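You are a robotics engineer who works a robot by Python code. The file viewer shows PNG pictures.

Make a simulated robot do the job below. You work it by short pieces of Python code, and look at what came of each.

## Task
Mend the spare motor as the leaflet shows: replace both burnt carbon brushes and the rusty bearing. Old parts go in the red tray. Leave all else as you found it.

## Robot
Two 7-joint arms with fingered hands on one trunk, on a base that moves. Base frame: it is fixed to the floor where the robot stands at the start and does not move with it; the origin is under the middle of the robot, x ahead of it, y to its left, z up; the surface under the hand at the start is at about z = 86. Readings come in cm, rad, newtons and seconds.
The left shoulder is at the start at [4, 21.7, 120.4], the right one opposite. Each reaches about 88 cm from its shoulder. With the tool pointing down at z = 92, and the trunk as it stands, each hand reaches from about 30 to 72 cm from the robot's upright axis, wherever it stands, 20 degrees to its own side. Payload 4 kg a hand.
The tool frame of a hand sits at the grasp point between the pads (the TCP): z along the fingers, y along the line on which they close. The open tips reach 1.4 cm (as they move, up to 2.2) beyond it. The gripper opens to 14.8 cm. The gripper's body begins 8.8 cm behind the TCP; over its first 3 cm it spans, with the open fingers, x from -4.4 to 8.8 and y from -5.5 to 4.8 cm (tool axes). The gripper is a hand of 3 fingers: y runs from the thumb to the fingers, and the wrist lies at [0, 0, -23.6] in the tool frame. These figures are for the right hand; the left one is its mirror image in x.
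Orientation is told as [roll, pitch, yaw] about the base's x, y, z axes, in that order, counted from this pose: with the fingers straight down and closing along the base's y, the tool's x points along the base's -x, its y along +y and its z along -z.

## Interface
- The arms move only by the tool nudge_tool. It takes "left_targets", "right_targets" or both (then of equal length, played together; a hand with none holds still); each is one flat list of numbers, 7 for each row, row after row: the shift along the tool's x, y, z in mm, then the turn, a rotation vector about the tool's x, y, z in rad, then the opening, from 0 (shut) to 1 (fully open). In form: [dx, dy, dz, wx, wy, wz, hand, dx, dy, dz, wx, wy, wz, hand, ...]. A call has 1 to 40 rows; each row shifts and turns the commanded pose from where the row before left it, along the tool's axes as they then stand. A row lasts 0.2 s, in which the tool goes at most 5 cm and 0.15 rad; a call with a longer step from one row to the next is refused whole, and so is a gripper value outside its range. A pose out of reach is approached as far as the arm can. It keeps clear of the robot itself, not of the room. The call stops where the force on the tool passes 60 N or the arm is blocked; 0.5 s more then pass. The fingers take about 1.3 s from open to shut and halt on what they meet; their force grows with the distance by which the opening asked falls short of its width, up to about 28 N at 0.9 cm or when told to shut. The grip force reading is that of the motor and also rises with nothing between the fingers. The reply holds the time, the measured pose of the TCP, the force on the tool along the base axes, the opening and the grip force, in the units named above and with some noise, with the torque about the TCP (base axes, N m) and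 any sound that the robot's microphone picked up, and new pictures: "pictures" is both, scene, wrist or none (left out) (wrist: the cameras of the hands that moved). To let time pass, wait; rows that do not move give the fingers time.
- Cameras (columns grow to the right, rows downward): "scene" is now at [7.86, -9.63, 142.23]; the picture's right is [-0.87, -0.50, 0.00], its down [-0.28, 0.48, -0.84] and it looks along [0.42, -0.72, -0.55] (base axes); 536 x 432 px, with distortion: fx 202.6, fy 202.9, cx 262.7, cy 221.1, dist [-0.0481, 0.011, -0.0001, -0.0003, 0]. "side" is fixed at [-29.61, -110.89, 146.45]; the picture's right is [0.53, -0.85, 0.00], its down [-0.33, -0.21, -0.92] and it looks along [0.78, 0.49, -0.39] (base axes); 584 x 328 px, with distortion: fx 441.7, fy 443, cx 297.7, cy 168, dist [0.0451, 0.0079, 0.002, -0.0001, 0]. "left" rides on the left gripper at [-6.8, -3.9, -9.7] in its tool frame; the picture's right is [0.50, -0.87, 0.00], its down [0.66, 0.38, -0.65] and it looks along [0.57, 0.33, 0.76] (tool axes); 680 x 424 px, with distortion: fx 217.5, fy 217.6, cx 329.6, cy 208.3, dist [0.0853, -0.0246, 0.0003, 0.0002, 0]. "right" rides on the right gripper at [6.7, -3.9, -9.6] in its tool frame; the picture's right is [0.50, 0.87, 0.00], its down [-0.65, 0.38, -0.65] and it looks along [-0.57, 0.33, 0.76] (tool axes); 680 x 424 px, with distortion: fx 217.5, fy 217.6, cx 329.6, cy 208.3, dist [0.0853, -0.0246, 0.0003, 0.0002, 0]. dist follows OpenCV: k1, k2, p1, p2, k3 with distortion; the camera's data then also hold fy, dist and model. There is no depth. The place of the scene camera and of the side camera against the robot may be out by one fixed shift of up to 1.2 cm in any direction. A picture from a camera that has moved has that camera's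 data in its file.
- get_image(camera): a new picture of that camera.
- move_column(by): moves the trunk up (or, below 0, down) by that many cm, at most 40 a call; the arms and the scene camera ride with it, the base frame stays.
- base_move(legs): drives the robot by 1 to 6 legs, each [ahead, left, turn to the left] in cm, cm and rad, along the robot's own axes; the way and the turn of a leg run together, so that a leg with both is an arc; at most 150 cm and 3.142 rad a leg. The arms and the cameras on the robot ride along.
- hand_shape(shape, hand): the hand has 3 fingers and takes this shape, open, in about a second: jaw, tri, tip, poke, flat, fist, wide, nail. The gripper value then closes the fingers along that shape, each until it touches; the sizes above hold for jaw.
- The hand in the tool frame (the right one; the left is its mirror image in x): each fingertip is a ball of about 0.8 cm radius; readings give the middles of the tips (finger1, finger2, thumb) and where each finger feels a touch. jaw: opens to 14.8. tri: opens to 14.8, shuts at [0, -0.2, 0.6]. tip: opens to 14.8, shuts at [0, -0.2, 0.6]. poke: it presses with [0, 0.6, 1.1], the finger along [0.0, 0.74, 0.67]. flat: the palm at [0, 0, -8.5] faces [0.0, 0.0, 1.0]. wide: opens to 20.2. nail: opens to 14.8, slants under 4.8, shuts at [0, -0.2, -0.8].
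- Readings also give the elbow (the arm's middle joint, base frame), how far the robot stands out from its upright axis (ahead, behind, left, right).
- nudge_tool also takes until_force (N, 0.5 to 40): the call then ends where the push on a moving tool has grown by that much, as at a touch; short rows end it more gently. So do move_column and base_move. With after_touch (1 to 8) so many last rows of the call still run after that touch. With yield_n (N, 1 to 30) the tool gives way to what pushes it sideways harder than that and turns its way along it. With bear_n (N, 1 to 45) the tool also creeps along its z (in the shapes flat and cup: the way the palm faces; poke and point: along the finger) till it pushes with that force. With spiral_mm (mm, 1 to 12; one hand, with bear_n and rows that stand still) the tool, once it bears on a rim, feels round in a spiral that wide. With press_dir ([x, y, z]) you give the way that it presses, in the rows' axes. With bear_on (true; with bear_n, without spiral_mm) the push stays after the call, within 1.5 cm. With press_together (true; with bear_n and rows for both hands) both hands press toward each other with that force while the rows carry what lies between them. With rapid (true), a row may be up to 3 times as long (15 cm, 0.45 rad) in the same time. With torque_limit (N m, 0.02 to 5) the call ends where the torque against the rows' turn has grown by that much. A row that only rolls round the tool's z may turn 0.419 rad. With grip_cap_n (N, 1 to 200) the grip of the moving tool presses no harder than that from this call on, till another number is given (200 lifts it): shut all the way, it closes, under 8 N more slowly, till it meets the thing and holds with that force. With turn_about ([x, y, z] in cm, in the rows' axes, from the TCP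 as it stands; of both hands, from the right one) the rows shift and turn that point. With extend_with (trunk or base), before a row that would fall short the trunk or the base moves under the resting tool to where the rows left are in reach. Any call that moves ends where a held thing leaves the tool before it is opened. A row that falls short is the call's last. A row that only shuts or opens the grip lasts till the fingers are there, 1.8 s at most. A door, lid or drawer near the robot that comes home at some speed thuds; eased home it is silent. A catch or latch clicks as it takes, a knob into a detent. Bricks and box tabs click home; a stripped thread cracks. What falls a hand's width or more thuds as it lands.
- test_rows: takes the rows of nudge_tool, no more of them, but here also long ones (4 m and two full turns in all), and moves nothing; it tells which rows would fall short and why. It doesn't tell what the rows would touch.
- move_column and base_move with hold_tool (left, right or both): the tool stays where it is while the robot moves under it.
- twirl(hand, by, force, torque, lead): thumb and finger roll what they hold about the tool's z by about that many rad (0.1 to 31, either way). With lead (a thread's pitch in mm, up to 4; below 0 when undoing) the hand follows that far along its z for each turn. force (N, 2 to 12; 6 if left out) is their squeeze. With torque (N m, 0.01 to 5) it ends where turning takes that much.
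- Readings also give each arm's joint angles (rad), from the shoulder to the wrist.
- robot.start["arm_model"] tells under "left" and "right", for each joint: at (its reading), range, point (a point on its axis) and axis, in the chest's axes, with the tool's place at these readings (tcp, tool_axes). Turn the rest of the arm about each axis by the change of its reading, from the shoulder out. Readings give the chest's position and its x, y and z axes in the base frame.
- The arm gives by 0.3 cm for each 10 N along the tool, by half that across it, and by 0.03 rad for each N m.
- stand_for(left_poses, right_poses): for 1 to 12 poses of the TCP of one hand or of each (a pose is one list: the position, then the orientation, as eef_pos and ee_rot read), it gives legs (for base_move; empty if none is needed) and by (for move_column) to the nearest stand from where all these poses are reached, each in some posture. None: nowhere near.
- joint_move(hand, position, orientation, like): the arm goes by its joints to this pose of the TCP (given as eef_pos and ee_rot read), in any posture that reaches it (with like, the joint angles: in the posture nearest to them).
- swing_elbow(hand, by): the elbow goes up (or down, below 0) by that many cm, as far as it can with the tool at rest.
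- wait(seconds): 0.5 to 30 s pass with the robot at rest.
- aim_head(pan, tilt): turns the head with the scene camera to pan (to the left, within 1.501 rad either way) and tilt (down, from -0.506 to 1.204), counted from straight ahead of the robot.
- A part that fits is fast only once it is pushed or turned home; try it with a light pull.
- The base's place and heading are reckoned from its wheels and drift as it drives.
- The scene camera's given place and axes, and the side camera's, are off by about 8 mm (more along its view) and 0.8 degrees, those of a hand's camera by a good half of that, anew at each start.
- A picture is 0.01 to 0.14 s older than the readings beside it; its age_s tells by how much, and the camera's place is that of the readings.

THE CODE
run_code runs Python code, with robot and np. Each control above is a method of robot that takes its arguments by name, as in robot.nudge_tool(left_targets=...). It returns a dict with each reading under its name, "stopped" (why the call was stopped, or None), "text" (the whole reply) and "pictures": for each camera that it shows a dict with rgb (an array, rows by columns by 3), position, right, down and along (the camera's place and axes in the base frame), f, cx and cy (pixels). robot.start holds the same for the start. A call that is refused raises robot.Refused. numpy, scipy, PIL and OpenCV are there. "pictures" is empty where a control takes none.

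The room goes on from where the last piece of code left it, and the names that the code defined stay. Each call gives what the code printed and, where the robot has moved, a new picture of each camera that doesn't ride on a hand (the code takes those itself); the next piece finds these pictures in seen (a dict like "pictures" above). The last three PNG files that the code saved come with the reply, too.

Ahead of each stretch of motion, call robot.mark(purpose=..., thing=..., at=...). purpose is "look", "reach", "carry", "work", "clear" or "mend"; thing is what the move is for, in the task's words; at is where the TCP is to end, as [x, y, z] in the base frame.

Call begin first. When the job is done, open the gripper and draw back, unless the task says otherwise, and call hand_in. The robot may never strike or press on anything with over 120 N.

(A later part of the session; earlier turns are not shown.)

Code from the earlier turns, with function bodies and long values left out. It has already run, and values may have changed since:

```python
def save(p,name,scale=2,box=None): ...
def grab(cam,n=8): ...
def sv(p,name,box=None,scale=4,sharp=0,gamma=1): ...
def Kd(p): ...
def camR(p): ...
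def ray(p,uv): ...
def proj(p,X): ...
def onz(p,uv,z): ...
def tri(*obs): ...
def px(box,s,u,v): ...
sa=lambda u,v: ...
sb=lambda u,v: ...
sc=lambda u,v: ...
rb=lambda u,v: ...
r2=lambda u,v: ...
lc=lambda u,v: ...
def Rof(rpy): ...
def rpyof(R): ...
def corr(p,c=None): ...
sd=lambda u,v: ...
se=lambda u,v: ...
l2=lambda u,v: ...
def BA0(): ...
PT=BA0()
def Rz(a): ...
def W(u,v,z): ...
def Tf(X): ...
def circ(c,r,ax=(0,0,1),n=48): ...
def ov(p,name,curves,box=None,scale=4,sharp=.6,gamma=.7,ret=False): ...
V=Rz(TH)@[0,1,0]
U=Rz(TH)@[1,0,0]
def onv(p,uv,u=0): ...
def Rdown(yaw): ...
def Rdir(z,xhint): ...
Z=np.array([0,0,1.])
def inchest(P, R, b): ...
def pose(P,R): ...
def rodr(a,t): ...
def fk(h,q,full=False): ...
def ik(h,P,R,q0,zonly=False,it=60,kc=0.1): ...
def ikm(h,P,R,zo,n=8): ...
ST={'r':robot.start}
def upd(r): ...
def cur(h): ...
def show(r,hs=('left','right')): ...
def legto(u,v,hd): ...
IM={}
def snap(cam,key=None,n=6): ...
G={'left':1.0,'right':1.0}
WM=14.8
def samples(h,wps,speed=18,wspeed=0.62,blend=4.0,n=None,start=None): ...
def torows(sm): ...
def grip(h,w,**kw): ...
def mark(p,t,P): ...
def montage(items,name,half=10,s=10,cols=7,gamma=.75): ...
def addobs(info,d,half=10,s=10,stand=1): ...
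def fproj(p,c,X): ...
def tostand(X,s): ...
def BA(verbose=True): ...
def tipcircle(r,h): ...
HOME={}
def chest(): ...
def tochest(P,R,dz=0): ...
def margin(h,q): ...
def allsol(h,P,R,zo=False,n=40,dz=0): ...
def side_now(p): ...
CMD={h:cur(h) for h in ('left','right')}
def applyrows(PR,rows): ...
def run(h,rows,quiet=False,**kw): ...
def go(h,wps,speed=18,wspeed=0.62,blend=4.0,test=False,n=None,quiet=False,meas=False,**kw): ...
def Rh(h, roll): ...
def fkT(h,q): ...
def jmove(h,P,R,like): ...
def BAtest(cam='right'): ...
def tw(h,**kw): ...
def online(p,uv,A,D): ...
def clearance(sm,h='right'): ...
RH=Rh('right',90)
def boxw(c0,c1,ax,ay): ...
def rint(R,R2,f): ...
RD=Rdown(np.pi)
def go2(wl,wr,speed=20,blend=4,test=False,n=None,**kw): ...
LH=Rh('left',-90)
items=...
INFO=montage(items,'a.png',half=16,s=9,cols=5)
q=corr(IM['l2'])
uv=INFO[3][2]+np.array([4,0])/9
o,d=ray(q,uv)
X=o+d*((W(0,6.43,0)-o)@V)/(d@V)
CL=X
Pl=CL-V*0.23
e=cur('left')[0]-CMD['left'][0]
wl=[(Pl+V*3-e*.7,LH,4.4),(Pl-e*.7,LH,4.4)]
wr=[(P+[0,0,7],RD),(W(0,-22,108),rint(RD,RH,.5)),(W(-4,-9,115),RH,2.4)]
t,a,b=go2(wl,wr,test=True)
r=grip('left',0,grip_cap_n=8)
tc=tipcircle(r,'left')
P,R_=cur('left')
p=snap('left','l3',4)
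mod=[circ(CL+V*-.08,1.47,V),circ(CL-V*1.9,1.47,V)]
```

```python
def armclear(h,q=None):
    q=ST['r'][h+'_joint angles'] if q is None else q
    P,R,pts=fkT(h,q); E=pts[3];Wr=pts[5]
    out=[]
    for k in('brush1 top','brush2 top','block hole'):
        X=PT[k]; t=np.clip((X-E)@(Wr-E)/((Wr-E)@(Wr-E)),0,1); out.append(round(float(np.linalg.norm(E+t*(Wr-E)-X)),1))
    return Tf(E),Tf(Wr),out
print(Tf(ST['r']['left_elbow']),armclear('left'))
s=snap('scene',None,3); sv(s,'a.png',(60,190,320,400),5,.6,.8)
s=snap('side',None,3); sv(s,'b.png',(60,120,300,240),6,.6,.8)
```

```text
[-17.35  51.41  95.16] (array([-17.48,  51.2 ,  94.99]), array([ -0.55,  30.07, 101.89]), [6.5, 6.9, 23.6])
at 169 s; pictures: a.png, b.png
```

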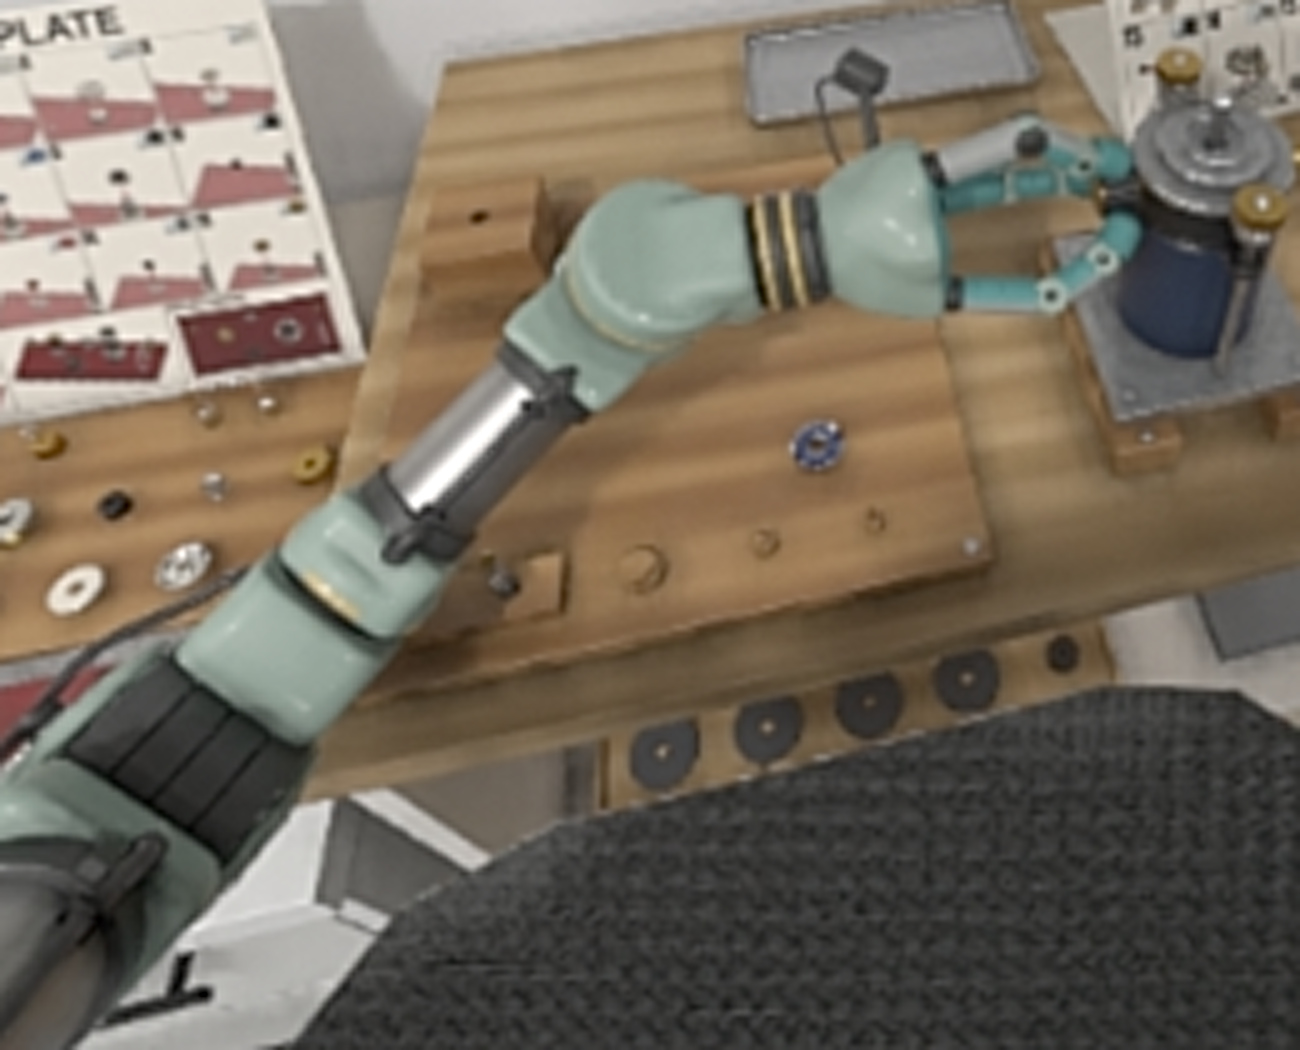

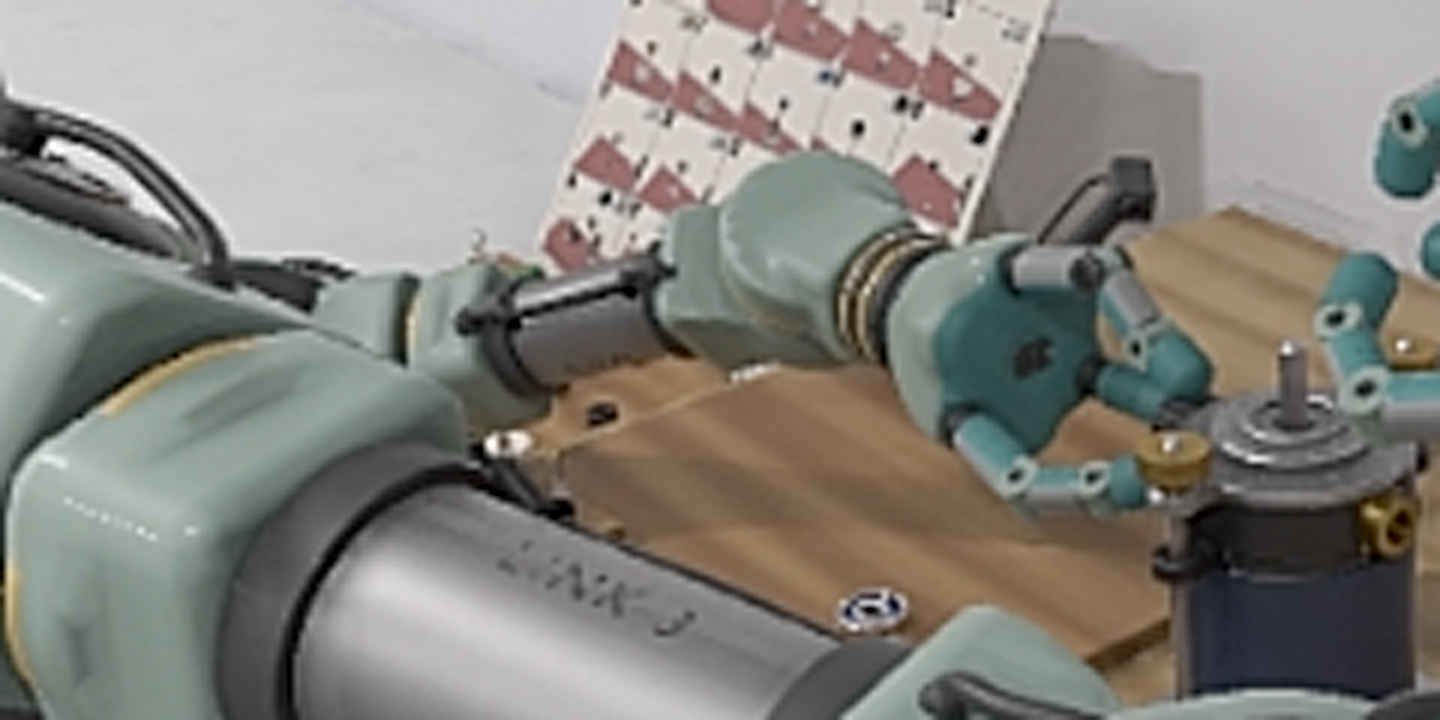

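```python
def selfmotion(h,P,R,dz,q0,n=60):
    out=[]
    for sgn in (1,-1):
        q=ik(h,*tochest(P,R,dz),q0,True,kc=0)[0]; prev=None
        for i in range(n):
            p,r,pts,axs=fk(h,q,True); J=np.vstack([np.cross(axs,p-pts).T,axs.T*30])[:,:6]
            J[3:]=(np.eye(3)-np.outer(r[:,2],r[:,2]))@J[3:]
            nv=np.r_[np.linalg.svd(J)[2][-1],0]
            if prev is None: nv*=sgn*np.sign(nv[2])
            elif nv@prev<0: nv=-nv
            prev=nv; q,e=ik(h,*tochest(P,R,dz),q+.07*nv,True,it=7,kc=0)
            if e>.05: break
            out.append(q)
    return out
for dz in (0,4,7,10):
    for vv in (6.3,12):
        best=[99,99,999]
        for q in selfmotion('left',W(0,vv,101.6),LH,dz,ST['r']['left_joint angles'],35):
            P,R,pts=fkT('left',q); pts=pts+[0,0,dz]; E,Wr=pts[3],pts[5]
            for k in('brush1 top','brush2 top'):
                X=PT[k]; t=np.clip((X-E)@(Wr-E)/((Wr-E)@(Wr-E)),0,1); best[0]=min(best[0],np.linalg.norm(E+t*(Wr-E)-X))
            e=Tf(E); best[1]=min(best[1],np.hypot(max(-14.7-e[0],0),e[2]-86)); best[2]=min(best[2],e[2])
        print(dz,vv,np.array(best))
    print('   right:',[(nm,np.round(ik('right',*tochest(P,R,dz),q0,True)[1],1),np.round(ik('right',*tochest(P,R,dz),q0,True)[0][[1,3,5]],2)) for nm,P,R,q0 in (('capout',W(0,-12,101.6),RH,[.65,.95,-.47,1.05,-1.3,2.17,-2.3]),('rack',W(-8.4,39.8,90.5),RD,[1.6,-.2,-1.8,1.5,-2,1.6,0]),('tray',W(0,-36,90.5),RD,[1,1.28,-1,1.3,-2.3,1.9,-2.2]),('cover',W(7.2,-18.5,88.8),RD,[1,1.28,-1,1.3,-2.3,1.9,-2.2]))])
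```

```text
0 6.3 [ 5.38  8.03 89.85]
0 12 [ 5.    8.62 89.11]
   right: [('capout', np.float64(0.0), array([1.01, 0.98, 2.15])), ('rack', np.float64(0.0), array([-0.23,  1.47,  1.56])), ('tray', np.float64(0.0), array([1.21, 1.16, 1.73])), ('cover', np.float64(0.0), array([0.94, 1.33, 1.67]))]
4 6.3 [ 7.14 11.16 93.06]
4 12 [ 6.53 11.64 92.33]
   right: [('capout', np.float64(0.0), array([0.96, 0.85, 2.22])), ('rack', np.float64(0.0), array([-0.24,  1.43,  1.53])), ('tray', np.float64(0.0), array([1.18, 1.12, 1.63])), ('cover', np.float64(0.0), array([0.92, 1.29, 1.58]))]
7 6.3 [ 8.44 13.58 95.65]
7 12 [ 7.65 13.97 94.91]
   right: [('capout', np.float64(0.0), array([0.91, 0.73, 2.3 ])), ('rack', np.float64(0.0), array([-0.25,  1.4 ,  1.51])), ('tray', np.float64(0.0), array([1.15, 1.07, 1.56])), ('cover', np.float64(0.0), array([0.89, 1.24, 1.52]))]
10 6.3 [ 9.73 16.07 98.39]
10 12 [ 8.73 16.34 97.65]
   right: [('capout', np.float64(0.0), array([0.83, 0.54, 2.44])), ('rack', np.float64(0.0), array([-0.25,  1.35,  1.49])), ('tray', np.float64(0.0), array([1.12, 1.02, 1.49])), ('cover', np.float64(0.0), array([0.86, 1.18, 1.46]))]
at 169 s; pictures: none, as the robot has not moved
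```

```python
mark('work','left brush cap',CL)
grip('left',4.0,quiet=True)
r=upd(robot.move_column(by=6,hold_tool='left')); show(r); print(r['chest position'],armclear('left'))
CMD['right']=cur('right'); CMD['left']=cur('left')
p=snap('left','l4',4); ov(corr(p),'a.png',mod,(200,90,460,310),5)
```

```text
t 172.2 stopped None
  left T [ -0.18   6.33 101.43] z-axis [0.004, -1.0, -0.001] x-axis [-1.0, -0.004, 0.001] F [ 0.59 -0.38  1.  ] M [ 0.01  0.02 -0.02] w 3.88 g 0.0 q [ 0.64  0.21 -0.89  1.52 -1.4   0.84 -1.48]
  right T [ -3.92  -9.06 121.06] z-axis [0.003, 1.0, -0.008] x-axis [1.0, -0.003, -0.004] F [-0.52 -0.93 -0.2 ] M [ 0.05 -0.01  0.01] w 2.39 g 0.1 q [ 0.94  1.31 -0.9   1.51 -0.7   1.71 -2.05]
[-0.05, -29.19, 126.22] (array([-19.65,  50.1 ,  98.54]), array([ -0.43,  30.1 , 101.86]), [9.2, 8.7, 23.6])
at 172 s; pictures: scene, side, a.png
```

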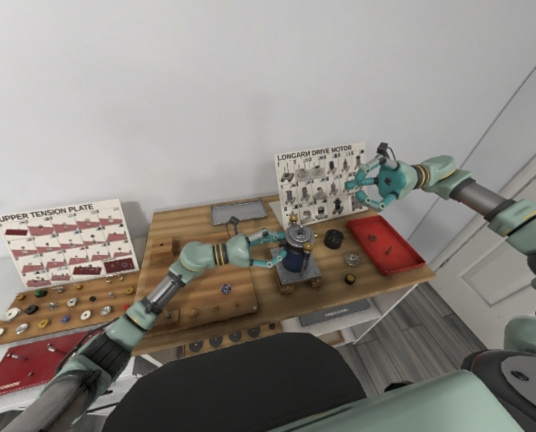

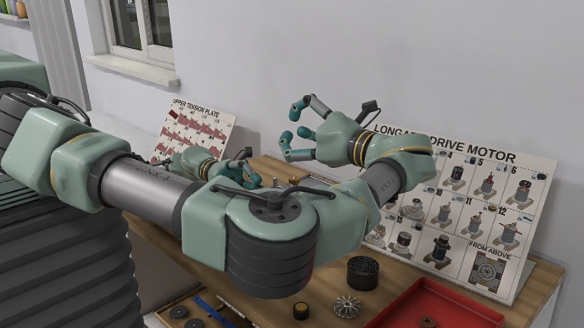

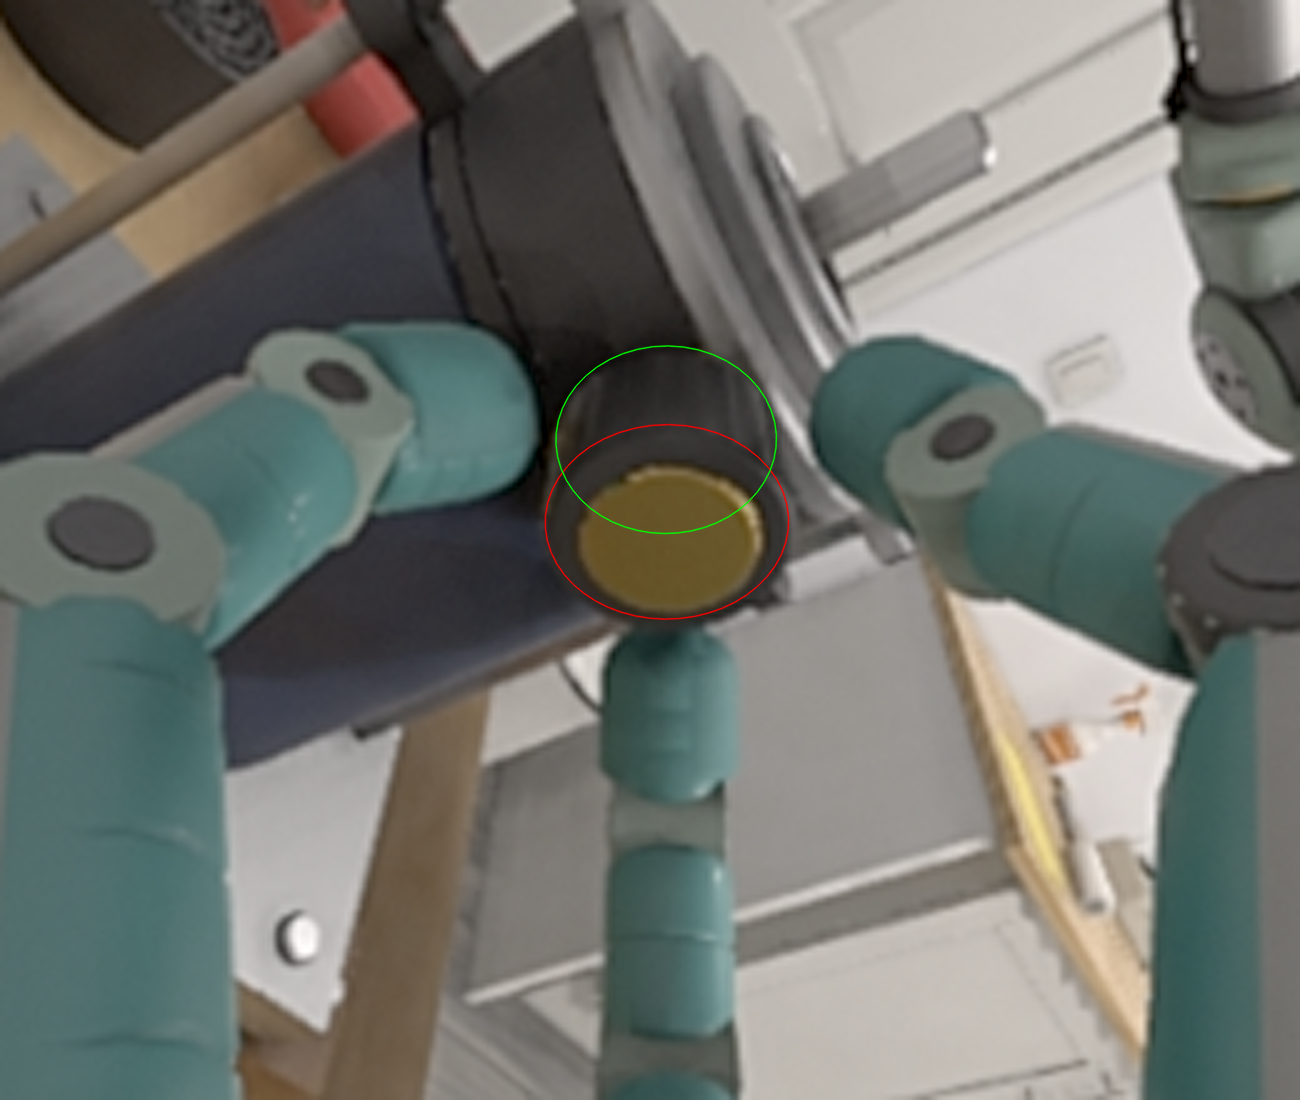

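```python
P,R=CMD['left']
go('left',[(P+U*.22-V*.1+Z*.05,R)],n=2)
r=tw('left',by=-22,lead=-1.5,force=8)
print(armclear('left'))
p=snap('left','l5',4); ov(corr(p),'a.png',mod,(200,90,460,310),5)
```

```text
t 172.9 stopped None
  left T [  0.16   6.27 101.65] z-axis [0.004, -1.0, -0.001] x-axis [-1.0, -0.004, 0.001] F [-0.15 -0.24 -0.8 ] M [-0.03 -0.03 -0.03] w 3.88 g 0.1 q [ 0.65  0.21 -0.89  1.51 -1.4   0.84 -1.49]
  > left joints allow a turn about the tool's z of: [1.396, -6.283]
   meas-cmd [0.12 0.04 0.17] [0. 0. 0.]
t 231.5 stopped it has come off its thread and is still held
  left T [  0.25   7.14 101.58] z-axis [-0.003, -1.0, -0.004] x-axis [-0.657, 0.005, -0.754] F [-0.22  0.06  0.9 ] M [ 0.01  0.   -0.03] w 2.73 g 8.5 q [ 1.27  0.33 -1.93  1.52  0.56  0.6   2.63]
  > fingers rolled: -14.853
  > strokes: 6
  > stopped: it has come off its thread and is still held
   left_touch [[-1.38, 0.77, 0.59], [1.26, 0.66, 0.6], [-0.02, -1.63, 0.47]]
    [[-1.78, 1.1, 0.54], [1.68, 1.02, 0.63], [0.05, -2.12, 0.44]] {'fingers rolled': -14.853}
(array([ -9.35,  53.96, 114.97]), array([  0.01,  30.98, 102.13]), [16.7, 15.2, 22.9])
at 231 s; pictures: scene, side, a.png
```

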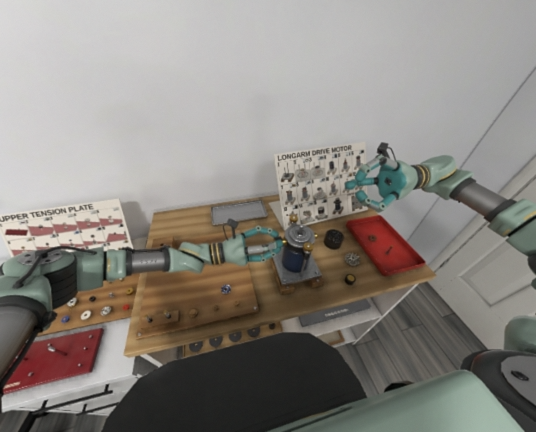

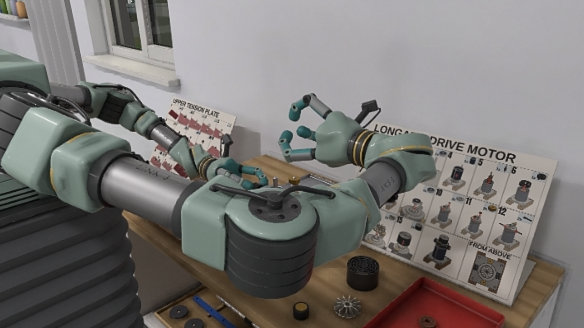

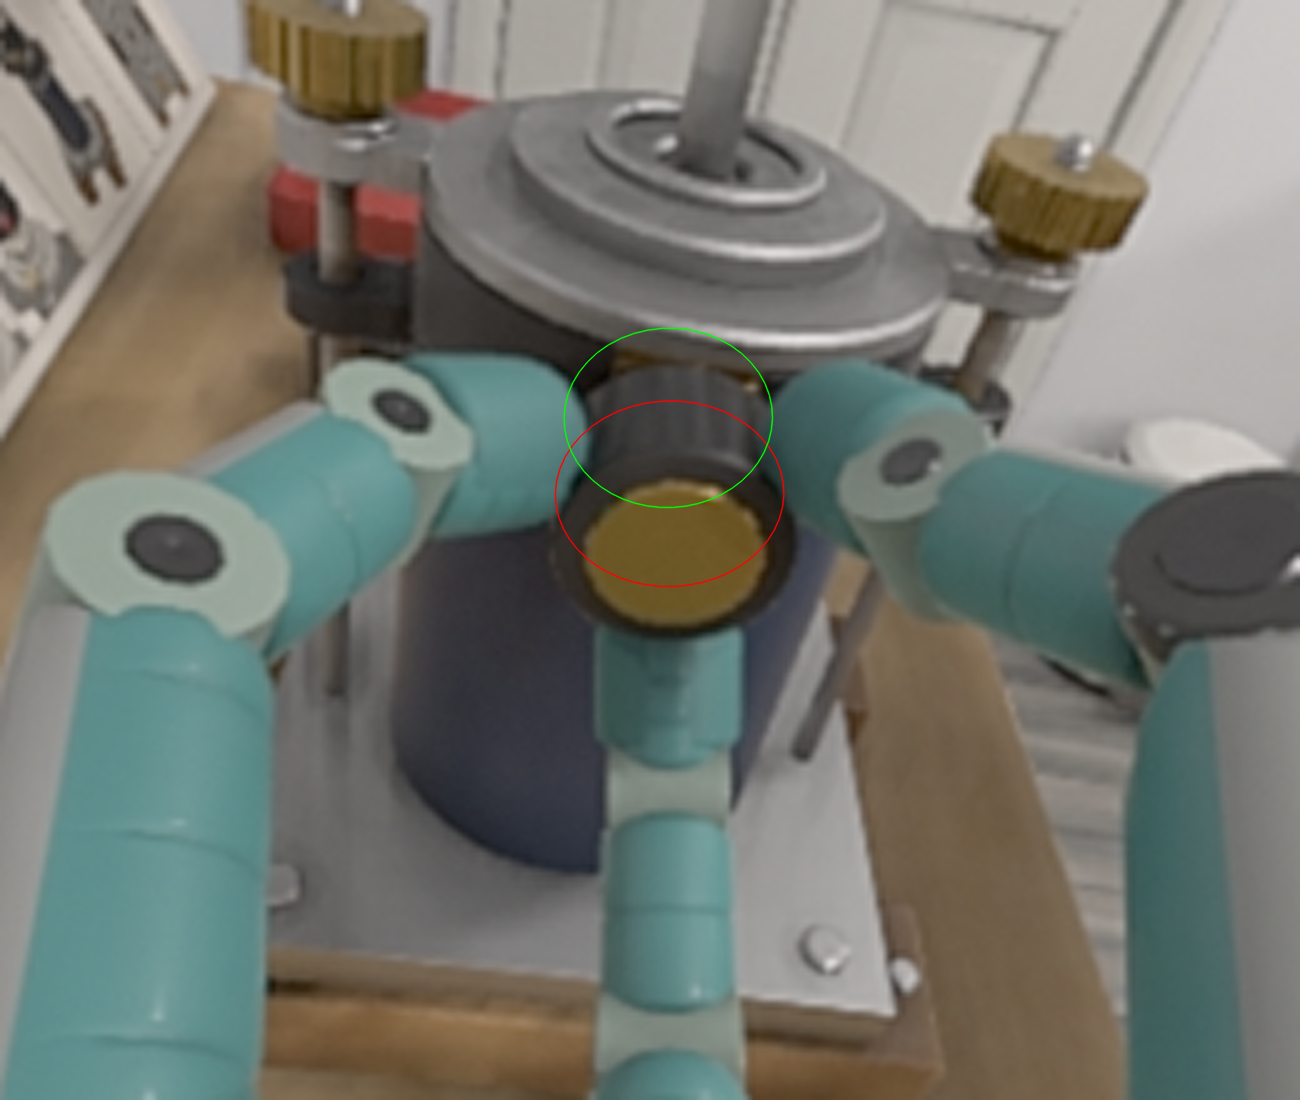

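```python
G['left']=0.0
HOME['capL_off']=(cur('left'),tipcircle(ST['r'],'left'))
P,R=CMD['left']
LH=Rh('left',90); LD=Rdown(np.pi)
mark('carry','left brush cap',W(7,24,89))
r=go('left',[(P+V*4.5,R)],speed=6,grip_cap_n=10)
p=snap('left','l6',6); ov(corr(p),'a.png',[circ(CL-V*1.03,1.1,V),circ(CL-V*.28,.45,V)],(270,110,390,230),10)
P,R=CMD['left']
wp=[(W(3,16,100.5),rint(Rh('left',30),Rdown(np.radians(-120)),.35)),(W(6.5,23,96),rint(LH,LD,.85)),(W(7,24,93),LD),(W(7,24,89.9),LD)]
sm=samples('left',wp,18,start=(P,R,0)); t=robot.test_rows(left_targets=torows(sm))['text']; print(len(sm),t); clearance(sm,'left')
```

```text
t 232.9 stopped None
  left T [  0.07  11.74 101.43] z-axis [-0.001, -1.0, -0.003] x-axis [-0.655, 0.003, -0.755] F [ 0.14 -0.17  0.2 ] M [ 0.03 -0.   -0.03] w 2.63 g 10.0 q [ 1.29  0.43 -1.97  1.57  0.51  0.67  2.63]
  > left joints allow a turn about the tool's z of: [6.283, -0.873]
   left_touch [[-1.37, 0.75, 0.55], [1.29, 0.59, 0.63], [0.02, -1.59, 0.62]]
   meas-cmd [-0.17  0.1  -0.15] [-0.67 -2.    1.25]
27 every row is in reach
left fingertips at the last pose, as now bent (base frame): [[50.6, -39.7, 89.3], [54.0, -40.4, 89.4], [53.0, -36.9, 89.3]]
  tcp [  0.25  11.64 101.58] cam [  1.83  21.2  109.8 ] wrist [  0.31  35.24 101.67]
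  tcp [  0.57  12.15 101.45] cam [  1.31  21.19 110.36] wrist [  1.47  35.69 102.92]
  tcp [  1.07  12.94 101.26] cam [  0.32  21.19 110.9 ] wrist [  2.83  36.17 105.01]
  tcp [  1.56  13.72 101.06] cam [ -0.84  21.23 111.04] wrist [  3.66  36.41 107.2 ]
  tcp [  2.06  14.51 100.87] cam [ -2.07  21.37 110.74] wrist [  3.94  36.45 109.35]
  tcp [  2.55  15.29 100.68] cam [ -3.27  21.64 110.03] wrist [  3.67  36.33 111.31]
  tcp [  3.08  16.18 100.35] cam [ -4.02  22.24 108.99] wrist [  3.58  36.08 113.04]
  tcp [ 3.72 17.44 99.57] cam [ -3.54  23.52 108.06] wrist [  5.34  35.39 114.81]
  tcp [ 4.38 18.76 98.73] cam [ -2.89  24.88 107.17] wrist [  6.77  34.16 116.44]
  tcp [ 5.03 20.07 97.88] cam [ -2.23  26.26 106.29] wrist [  7.47  32.56 117.76]
  tcp [ 5.69 21.38 97.04] cam [ -1.55  27.63 105.41] wrist [  7.46  30.76 118.63]
  tcp [ 6.34 22.68 96.12] cam [ -0.86  28.93 104.53] wrist [  6.81  28.83 118.9 ]
  tcp [ 6.89 23.79 93.64] cam [ -0.31  28.47 103.02] wrist [  6.89  24.98 117.21]
  tcp [ 7.  24.  89.9] cam [-0.2 28.2 99.5] wrist [  7.   24.  113.5]
at 233 s; pictures: scene, side, a.png
```

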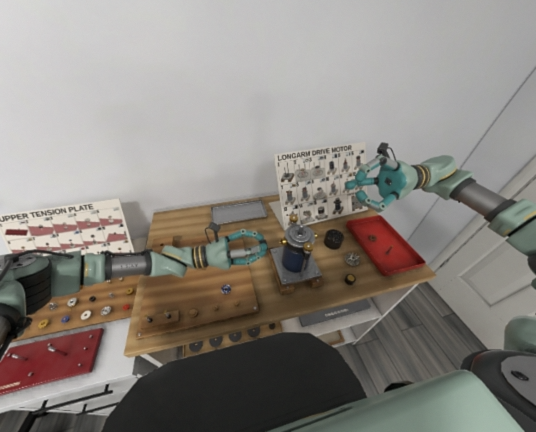

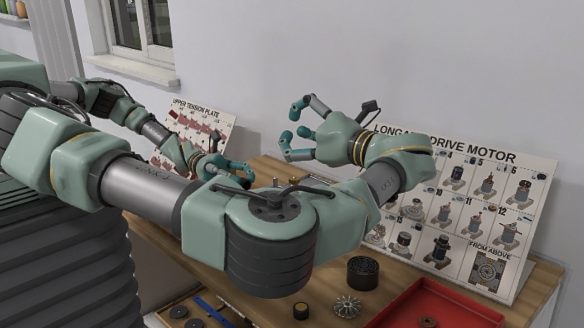

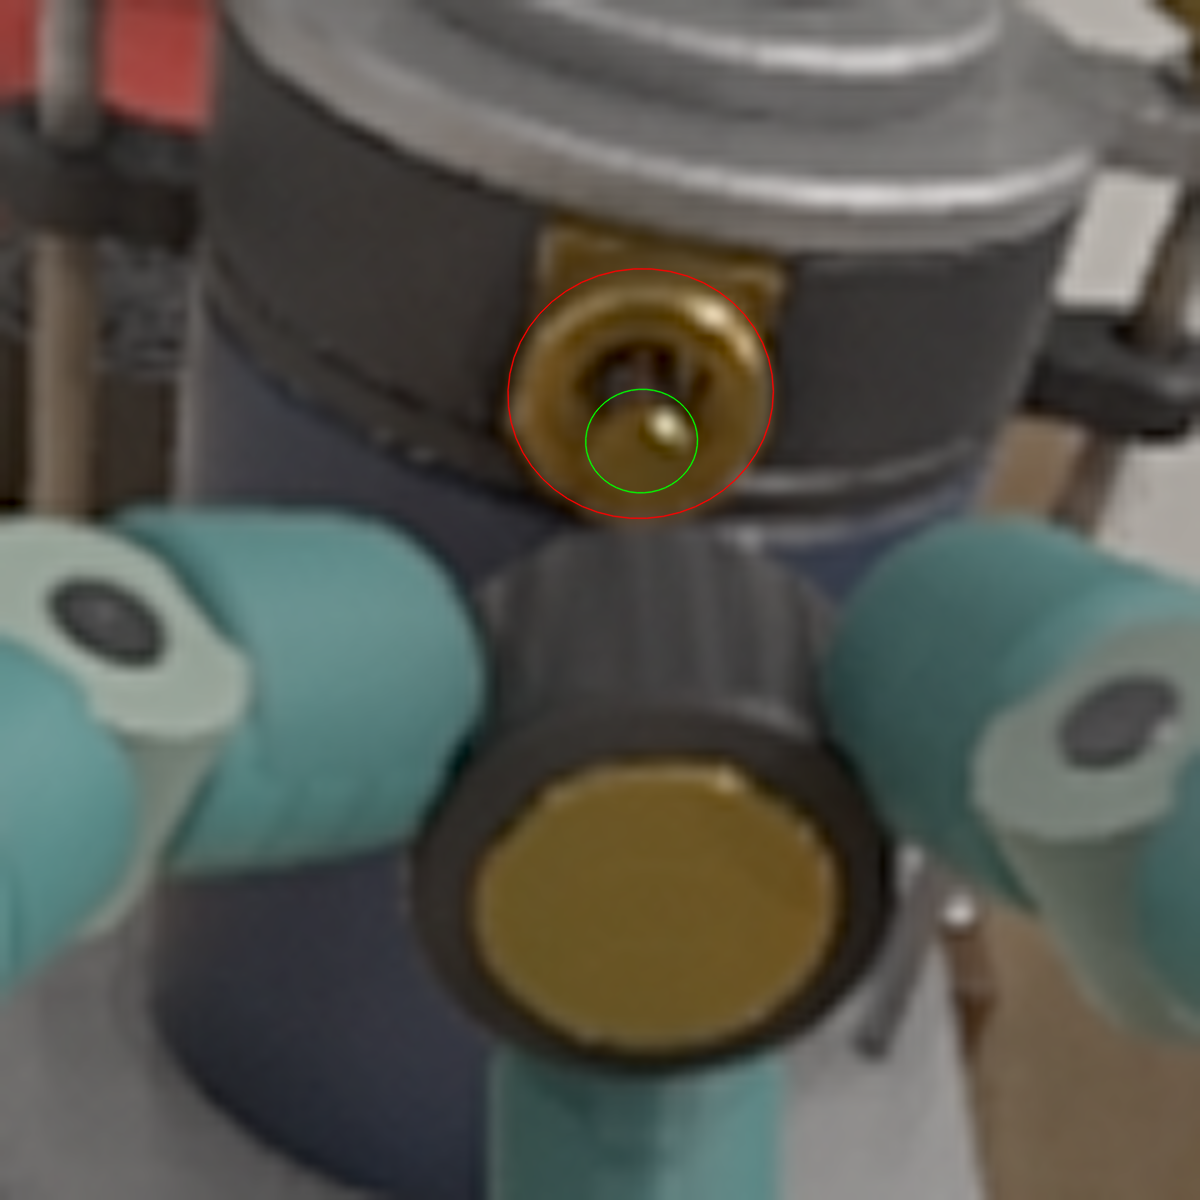

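```python
P,R=CMD['left']
wp=[(W(5,20,99),rint(R,LD,.65)),(W(7,24,93.5),LD),(W(7,24,89.9),LD)]
sm=samples('left',wp,18,start=(P,R,0)); t=robot.test_rows(left_targets=torows(sm))['text']; print(len(sm),t); clearance(sm,'left')
if 'every row' in t:
    go('left',wp,speed=18)
    r=go('left',[(W(7,24,88.2),LD)],speed=1.6,until_force=2.5); print(r['left_fingertips'],armclear('left'))
    p=snap('left','l7',4); ov(corr(p),'a.png',[],None,2)
```

```text
24 every row is in reach
left fingertips at the last pose, as now bent (base frame): [[50.6, -39.7, 89.3], [54.0, -40.4, 89.3], [53.0, -36.9, 89.3]]
  tcp [  0.25  11.64 101.58] cam [  1.83  21.2  109.8 ] wrist [  0.31  35.24 101.67]
  tcp [  0.71  12.45 101.33] cam [  2.38  21.42 110.19] wrist [  3.25  35.87 102.72]
  tcp [  1.42  13.7  100.94] cam [  2.95  21.7  110.71] wrist [  7.37  36.21 104.78]
  tcp [  2.13  14.95 100.56] cam [  3.22  21.95 111.11] wrist [ 10.83  35.84 107.26]
  tcp [  2.84  16.2  100.17] cam [  3.21  22.26 111.34] wrist [ 13.47  34.84 109.98]
  tcp [ 3.55 17.45 99.79] cam [  2.97  22.66 111.37] wrist [ 15.17  33.37 112.76]
  tcp [ 4.26 18.7  99.4 ] cam [  2.54  23.22 111.16] wrist [ 15.87  31.58 115.41]
  tcp [ 4.95 19.93 98.88] cam [  1.99  23.96 110.57] wrist [ 15.56  29.63 117.6 ]
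  tcp [ 5.53 21.06 97.54] cam [  1.3   24.82 108.93] wrist [ 14.19  27.65 118.48]
  tcp [ 6.08 22.17 96.02] cam [  0.62  25.89 106.88] wrist [ 11.98  25.9  118.56]
  tcp [ 6.64 23.28 94.49] cam [  0.07  27.22 104.64] wrist [  9.11  24.57 117.93]
  tcp [ 7.   24.   91.46] cam [ -0.2   28.2  101.06] wrist [  7.    24.   115.06]
t 238.1 stopped None
  left T [ 7.03 24.02 89.92] z-axis [0.005, 0.002, -1.0] x-axis [1.0, -0.004, 0.005] F [-0.19  0.88 -0.7 ] M [-0.02 -0.02 -0.01] w 2.67 g 10.0 q [ 1.68  0.06 -2.22  1.31 -1.59  1.16  2.38]
  > left joints allow a turn about the tool's z of: [5.236, -0.524]
   left_touch [[-1.3, 0.73, 0.65], [1.19, 0.58, 0.53], [-0.01, -1.74, 0.49]]
   meas-cmd [0.03 0.02 0.02] [ 1.99 -5.   -3.59]
t 239.8 stopped stopped in row 6 (left hand): the force on the tool changed by as much as was asked; the commanded pose now lies on the row's line, as far along as the tool got
  left T [ 6.91 24.09 88.99] z-axis [0.003, 0.004, -1.0] x-axis [1.0, -0.002, 0.003] F [0.06 0.22 0.8 ] M [-0.    0.01  0.02] w 2.67 g 10.4 q [ 1.66  0.06 -2.22  1.3  -1.59  1.15  2.38]
  > left joints allow a turn about the tool's z of: [5.236, -0.524]
  > stopped in row 6 (left hand): the force on the tool changed by as much as was asked; the commanded pose now lies on the row's line, as far along as the tool got
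   left_touch [[-1.46, 0.61, 0.55], [1.23, 0.55, 0.52], [0.0, -1.73, 0.54]]
   meas-cmd [0. 0. 0.] [0. 0. 0.]
[[-1.85, 0.99, 0.6], [1.66, 1.04, 0.49], [-0.04, -2.24, 0.59]] (array([ -6.36,  44.3 , 127.72]), array([  6.52,  24.25, 113.13]), [31.4, 29.6, 30.2])
at 240 s; pictures: scene, side, a.png
```

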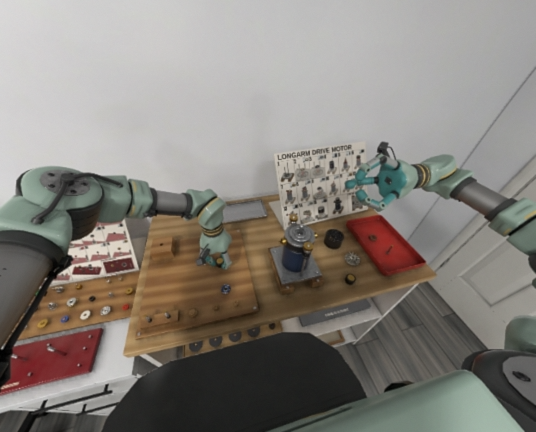

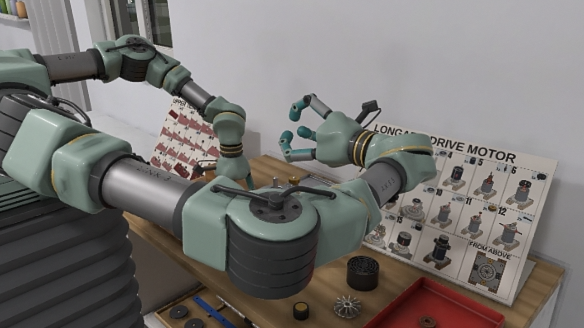

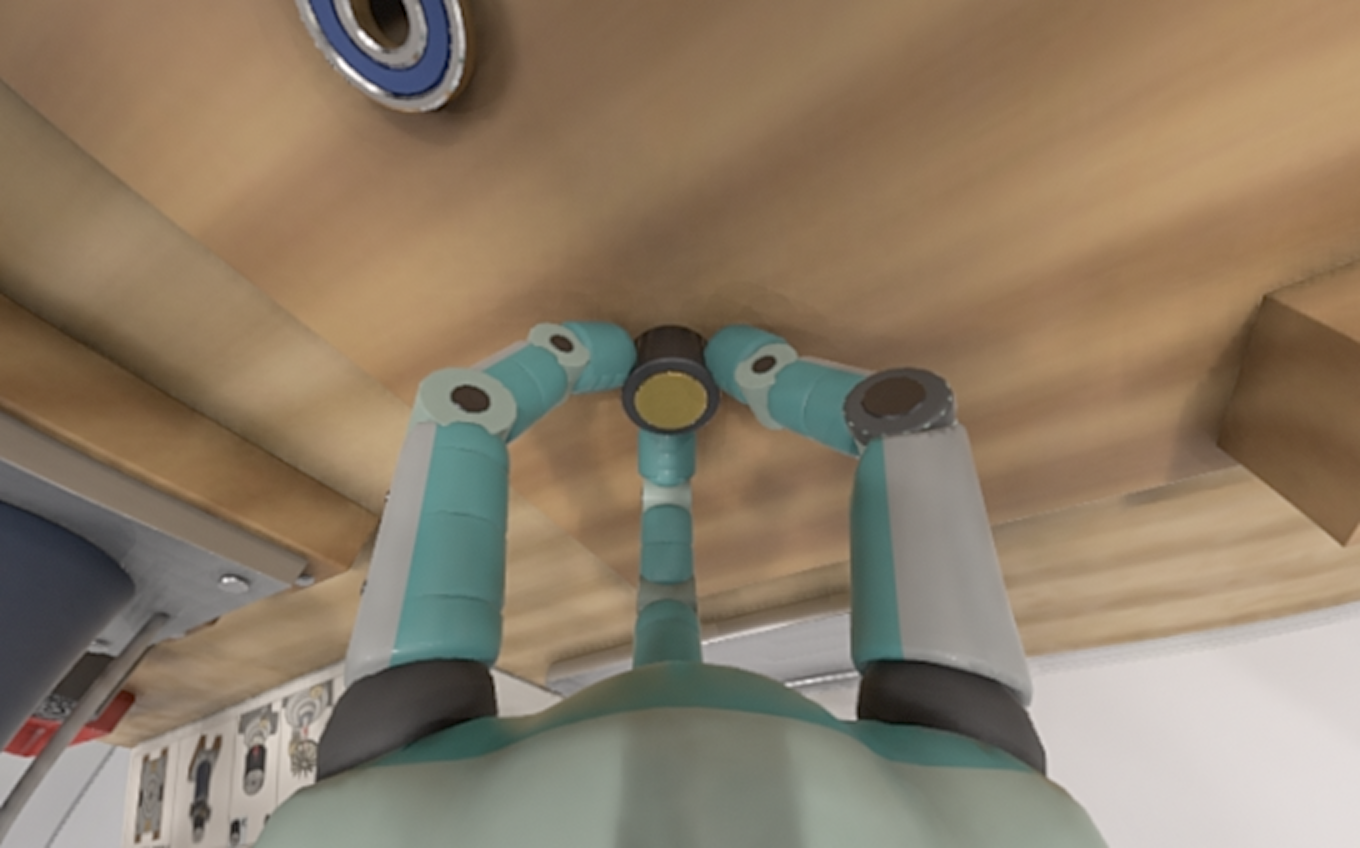

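```python
HOME['capL_park']=(cur('left'),tipcircle(ST['r'],'left'))
P,R=CMD['left']
mark('clear','left brush cap',P+[0,0,5])
grip('left',4.4,quiet=True)
mark('reach','left burnt brush',CL-V)
wp=[(P+[0,0,5],R),(W(3,18,100),rint(R,LH,.55)),(W(0,11.5,101.6),LH)]
sm=samples('left',wp,18,start=(P,R,G['left'])); t=robot.test_rows(left_targets=torows(sm))['text']; print(t)
if 'every row' in t:
    go('left',wp)
    r=upd(robot.hand_shape(shape='nail',hand='left')); G['left']=1.0
    r=go('left',[(W(0,10,101.6),LH,1.6),(W(0,7.4,101.6),LH,1.6)],n=11,blend=.3); print(r['left_fingertips'],tipcircle(r,'left'),armclear('left'))
    p=snap('left','l8',6)
    mod=[circ(W(0,5.4,101.6),1.1,V),circ(W(0,6.15,101.6),.45,V)]
    ov(corr(p),'a.png',mod,(265,120,405,250),9)
```

```text
every row is in reach
left fingertips at the last pose, as now bent (base frame): [[40.5, -50.0, 103.1], [45.6, -51.0, 103.1], [43.0, -50.5, 98.6]]
t 244.7 stopped None
  left T [  0.04  11.52 101.67] z-axis [0.005, -1.0, 0.0] x-axis [1.0, 0.005, -0.005] F [-0.1  -0.02 -0.7 ] M [-0.03 -0.03 -0.01] w 4.31 g 0.1 q [ 0.78  0.42 -1.14  1.58 -0.93  0.68  1.47]
  > left joints allow a turn about the tool's z of: [4.538, -3.142]
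   meas-cmd [0.04 0.02 0.07] [-0.22  5.    5.41]
t 248.5 stopped None
  left T [  0.07   7.39 101.57] z-axis [0.004, -1.0, -0.002] x-axis [1.0, 0.004, -0.004] F [ 0.51 -1.43  0.  ] M [-0.01  0.02 -0.01] w 1.86 g 3.0 q [ 0.81  0.33 -1.18  1.54 -0.95  0.61  1.5 ]
  > left joints allow a turn about the tool's z of: [4.538, -3.142]
   meas-cmd [ 0.07 -0.01 -0.03] [1.79 4.   4.4 ]
[[-1.3, 0.63, -0.9], [1.28, 0.72, -0.89], [0.01, -1.83, -0.87]] (array([ 0.02, -0.24, -0.89]), np.float64(1.5852822683518235)) (array([-16.52,  53.89, 102.51]), array([ -0.42,  31.06, 101.96]), [10.6, 10.7, 23.1])
at 248 s; pictures: scene, side, a.png
```

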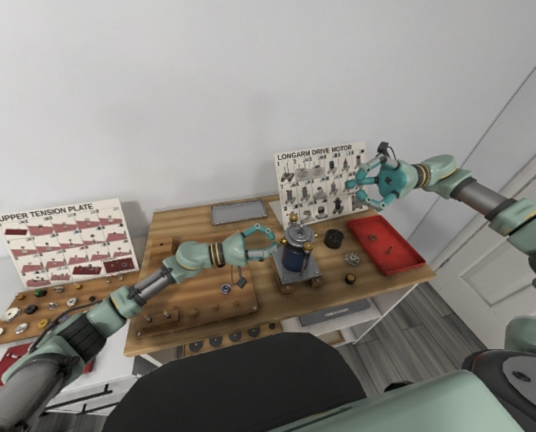

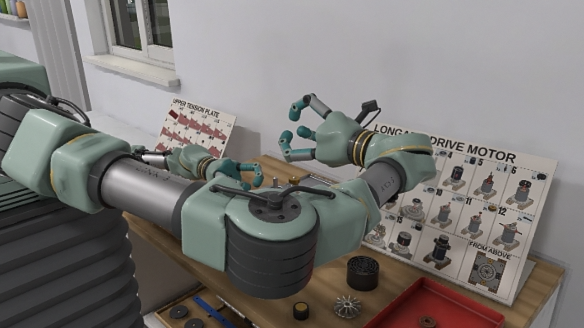

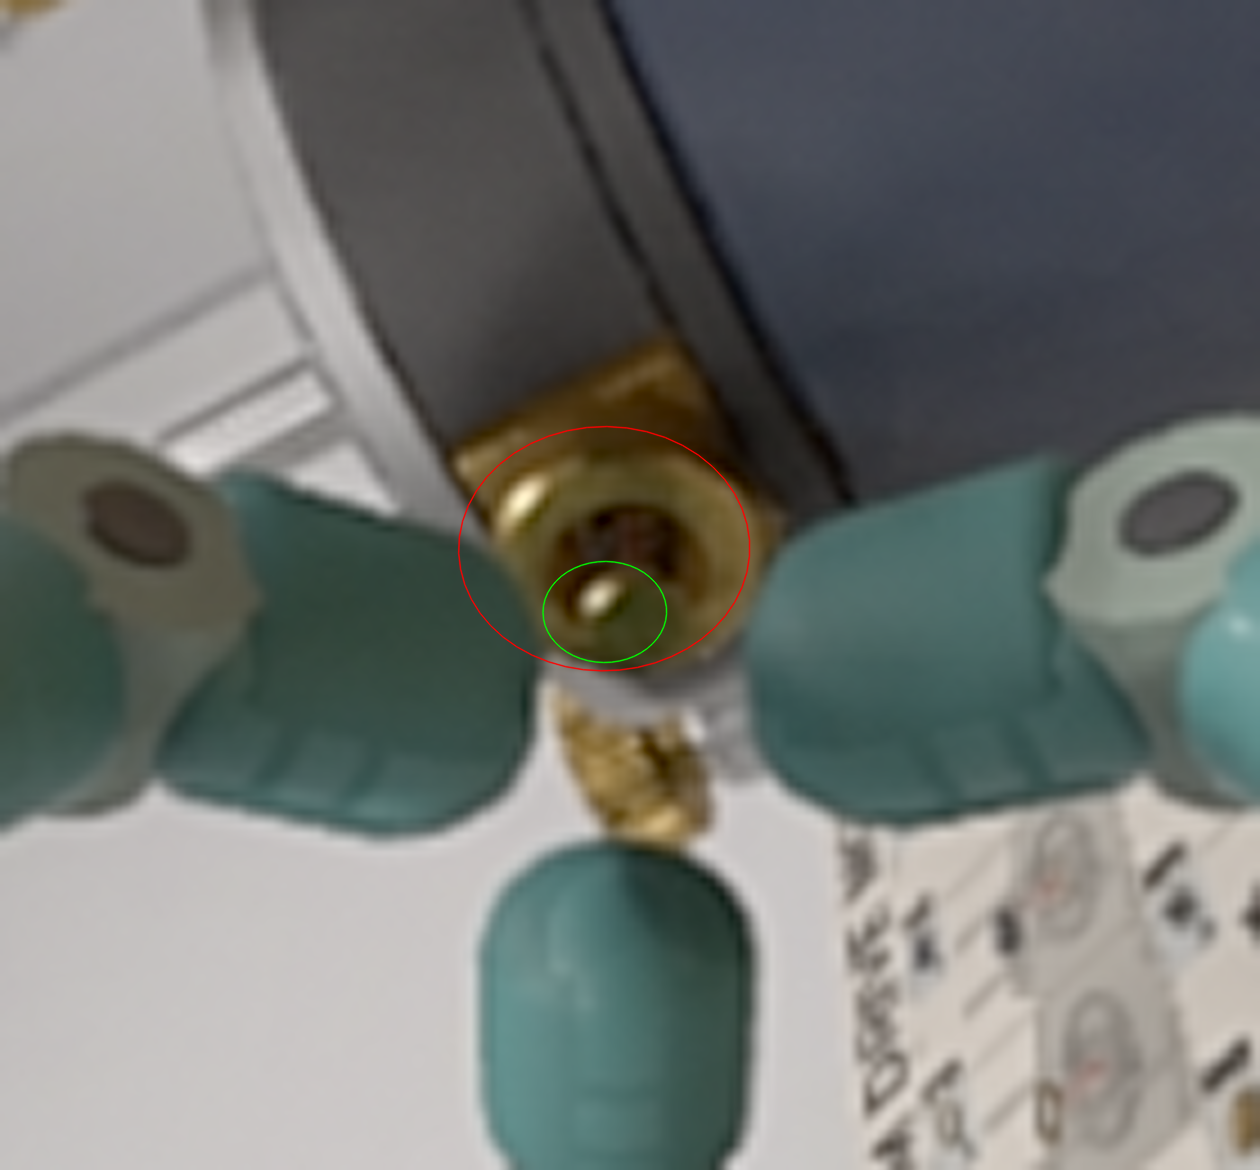

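```python
P,R=CMD['left']; g=1.6/WM
rows=[0,0,5,0,0,0,g]*2+[0,0,3,0,0,0,g]*6+[0,0,-1.8,0,0,0,g]
r=run('left',rows,until_force=2.2,after_touch=1); print(r['left_fingertips'],tipcircle(r,'left'))
p=snap('left','l9',6); ov(corr(p),'a.png',mod,(265,120,405,250),9)
```

```text
t 250.8 stopped stopped in row 9 (left hand): the force on the tool changed by as much as was asked; the commanded pose now lies on the row's line, as far along as the tool got
  left T [  0.11   5.14 101.64] z-axis [0.005, -1.0, -0.001] x-axis [1.0, 0.005, -0.004] F [ 0.11  1.86 -1.1 ] M [0.01 0.01 0.03] w 1.62 g 0.1 q [ 0.82  0.28 -1.2   1.5  -0.95  0.58  1.52]
  > left joints allow a turn about the tool's z of: [4.538, -3.142]
  > stopped in row 9 (left hand): the force on the tool changed by as much as was asked; the commanded pose now lies on the row's line, as far along as the tool got
   left_touch [None, None, [0.02, -1.02, -0.29]]
   meas-cmd [0. 0. 0.] [0. 0. 0.]
[[-1.39, 0.79, -0.82], [1.33, 0.81, -0.79], [0.09, -1.6, -0.82]] (array([-0.02, -0.02, -0.81]), np.float64(1.5867543986191626))
at 251 s; pictures: scene, side, a.png
```

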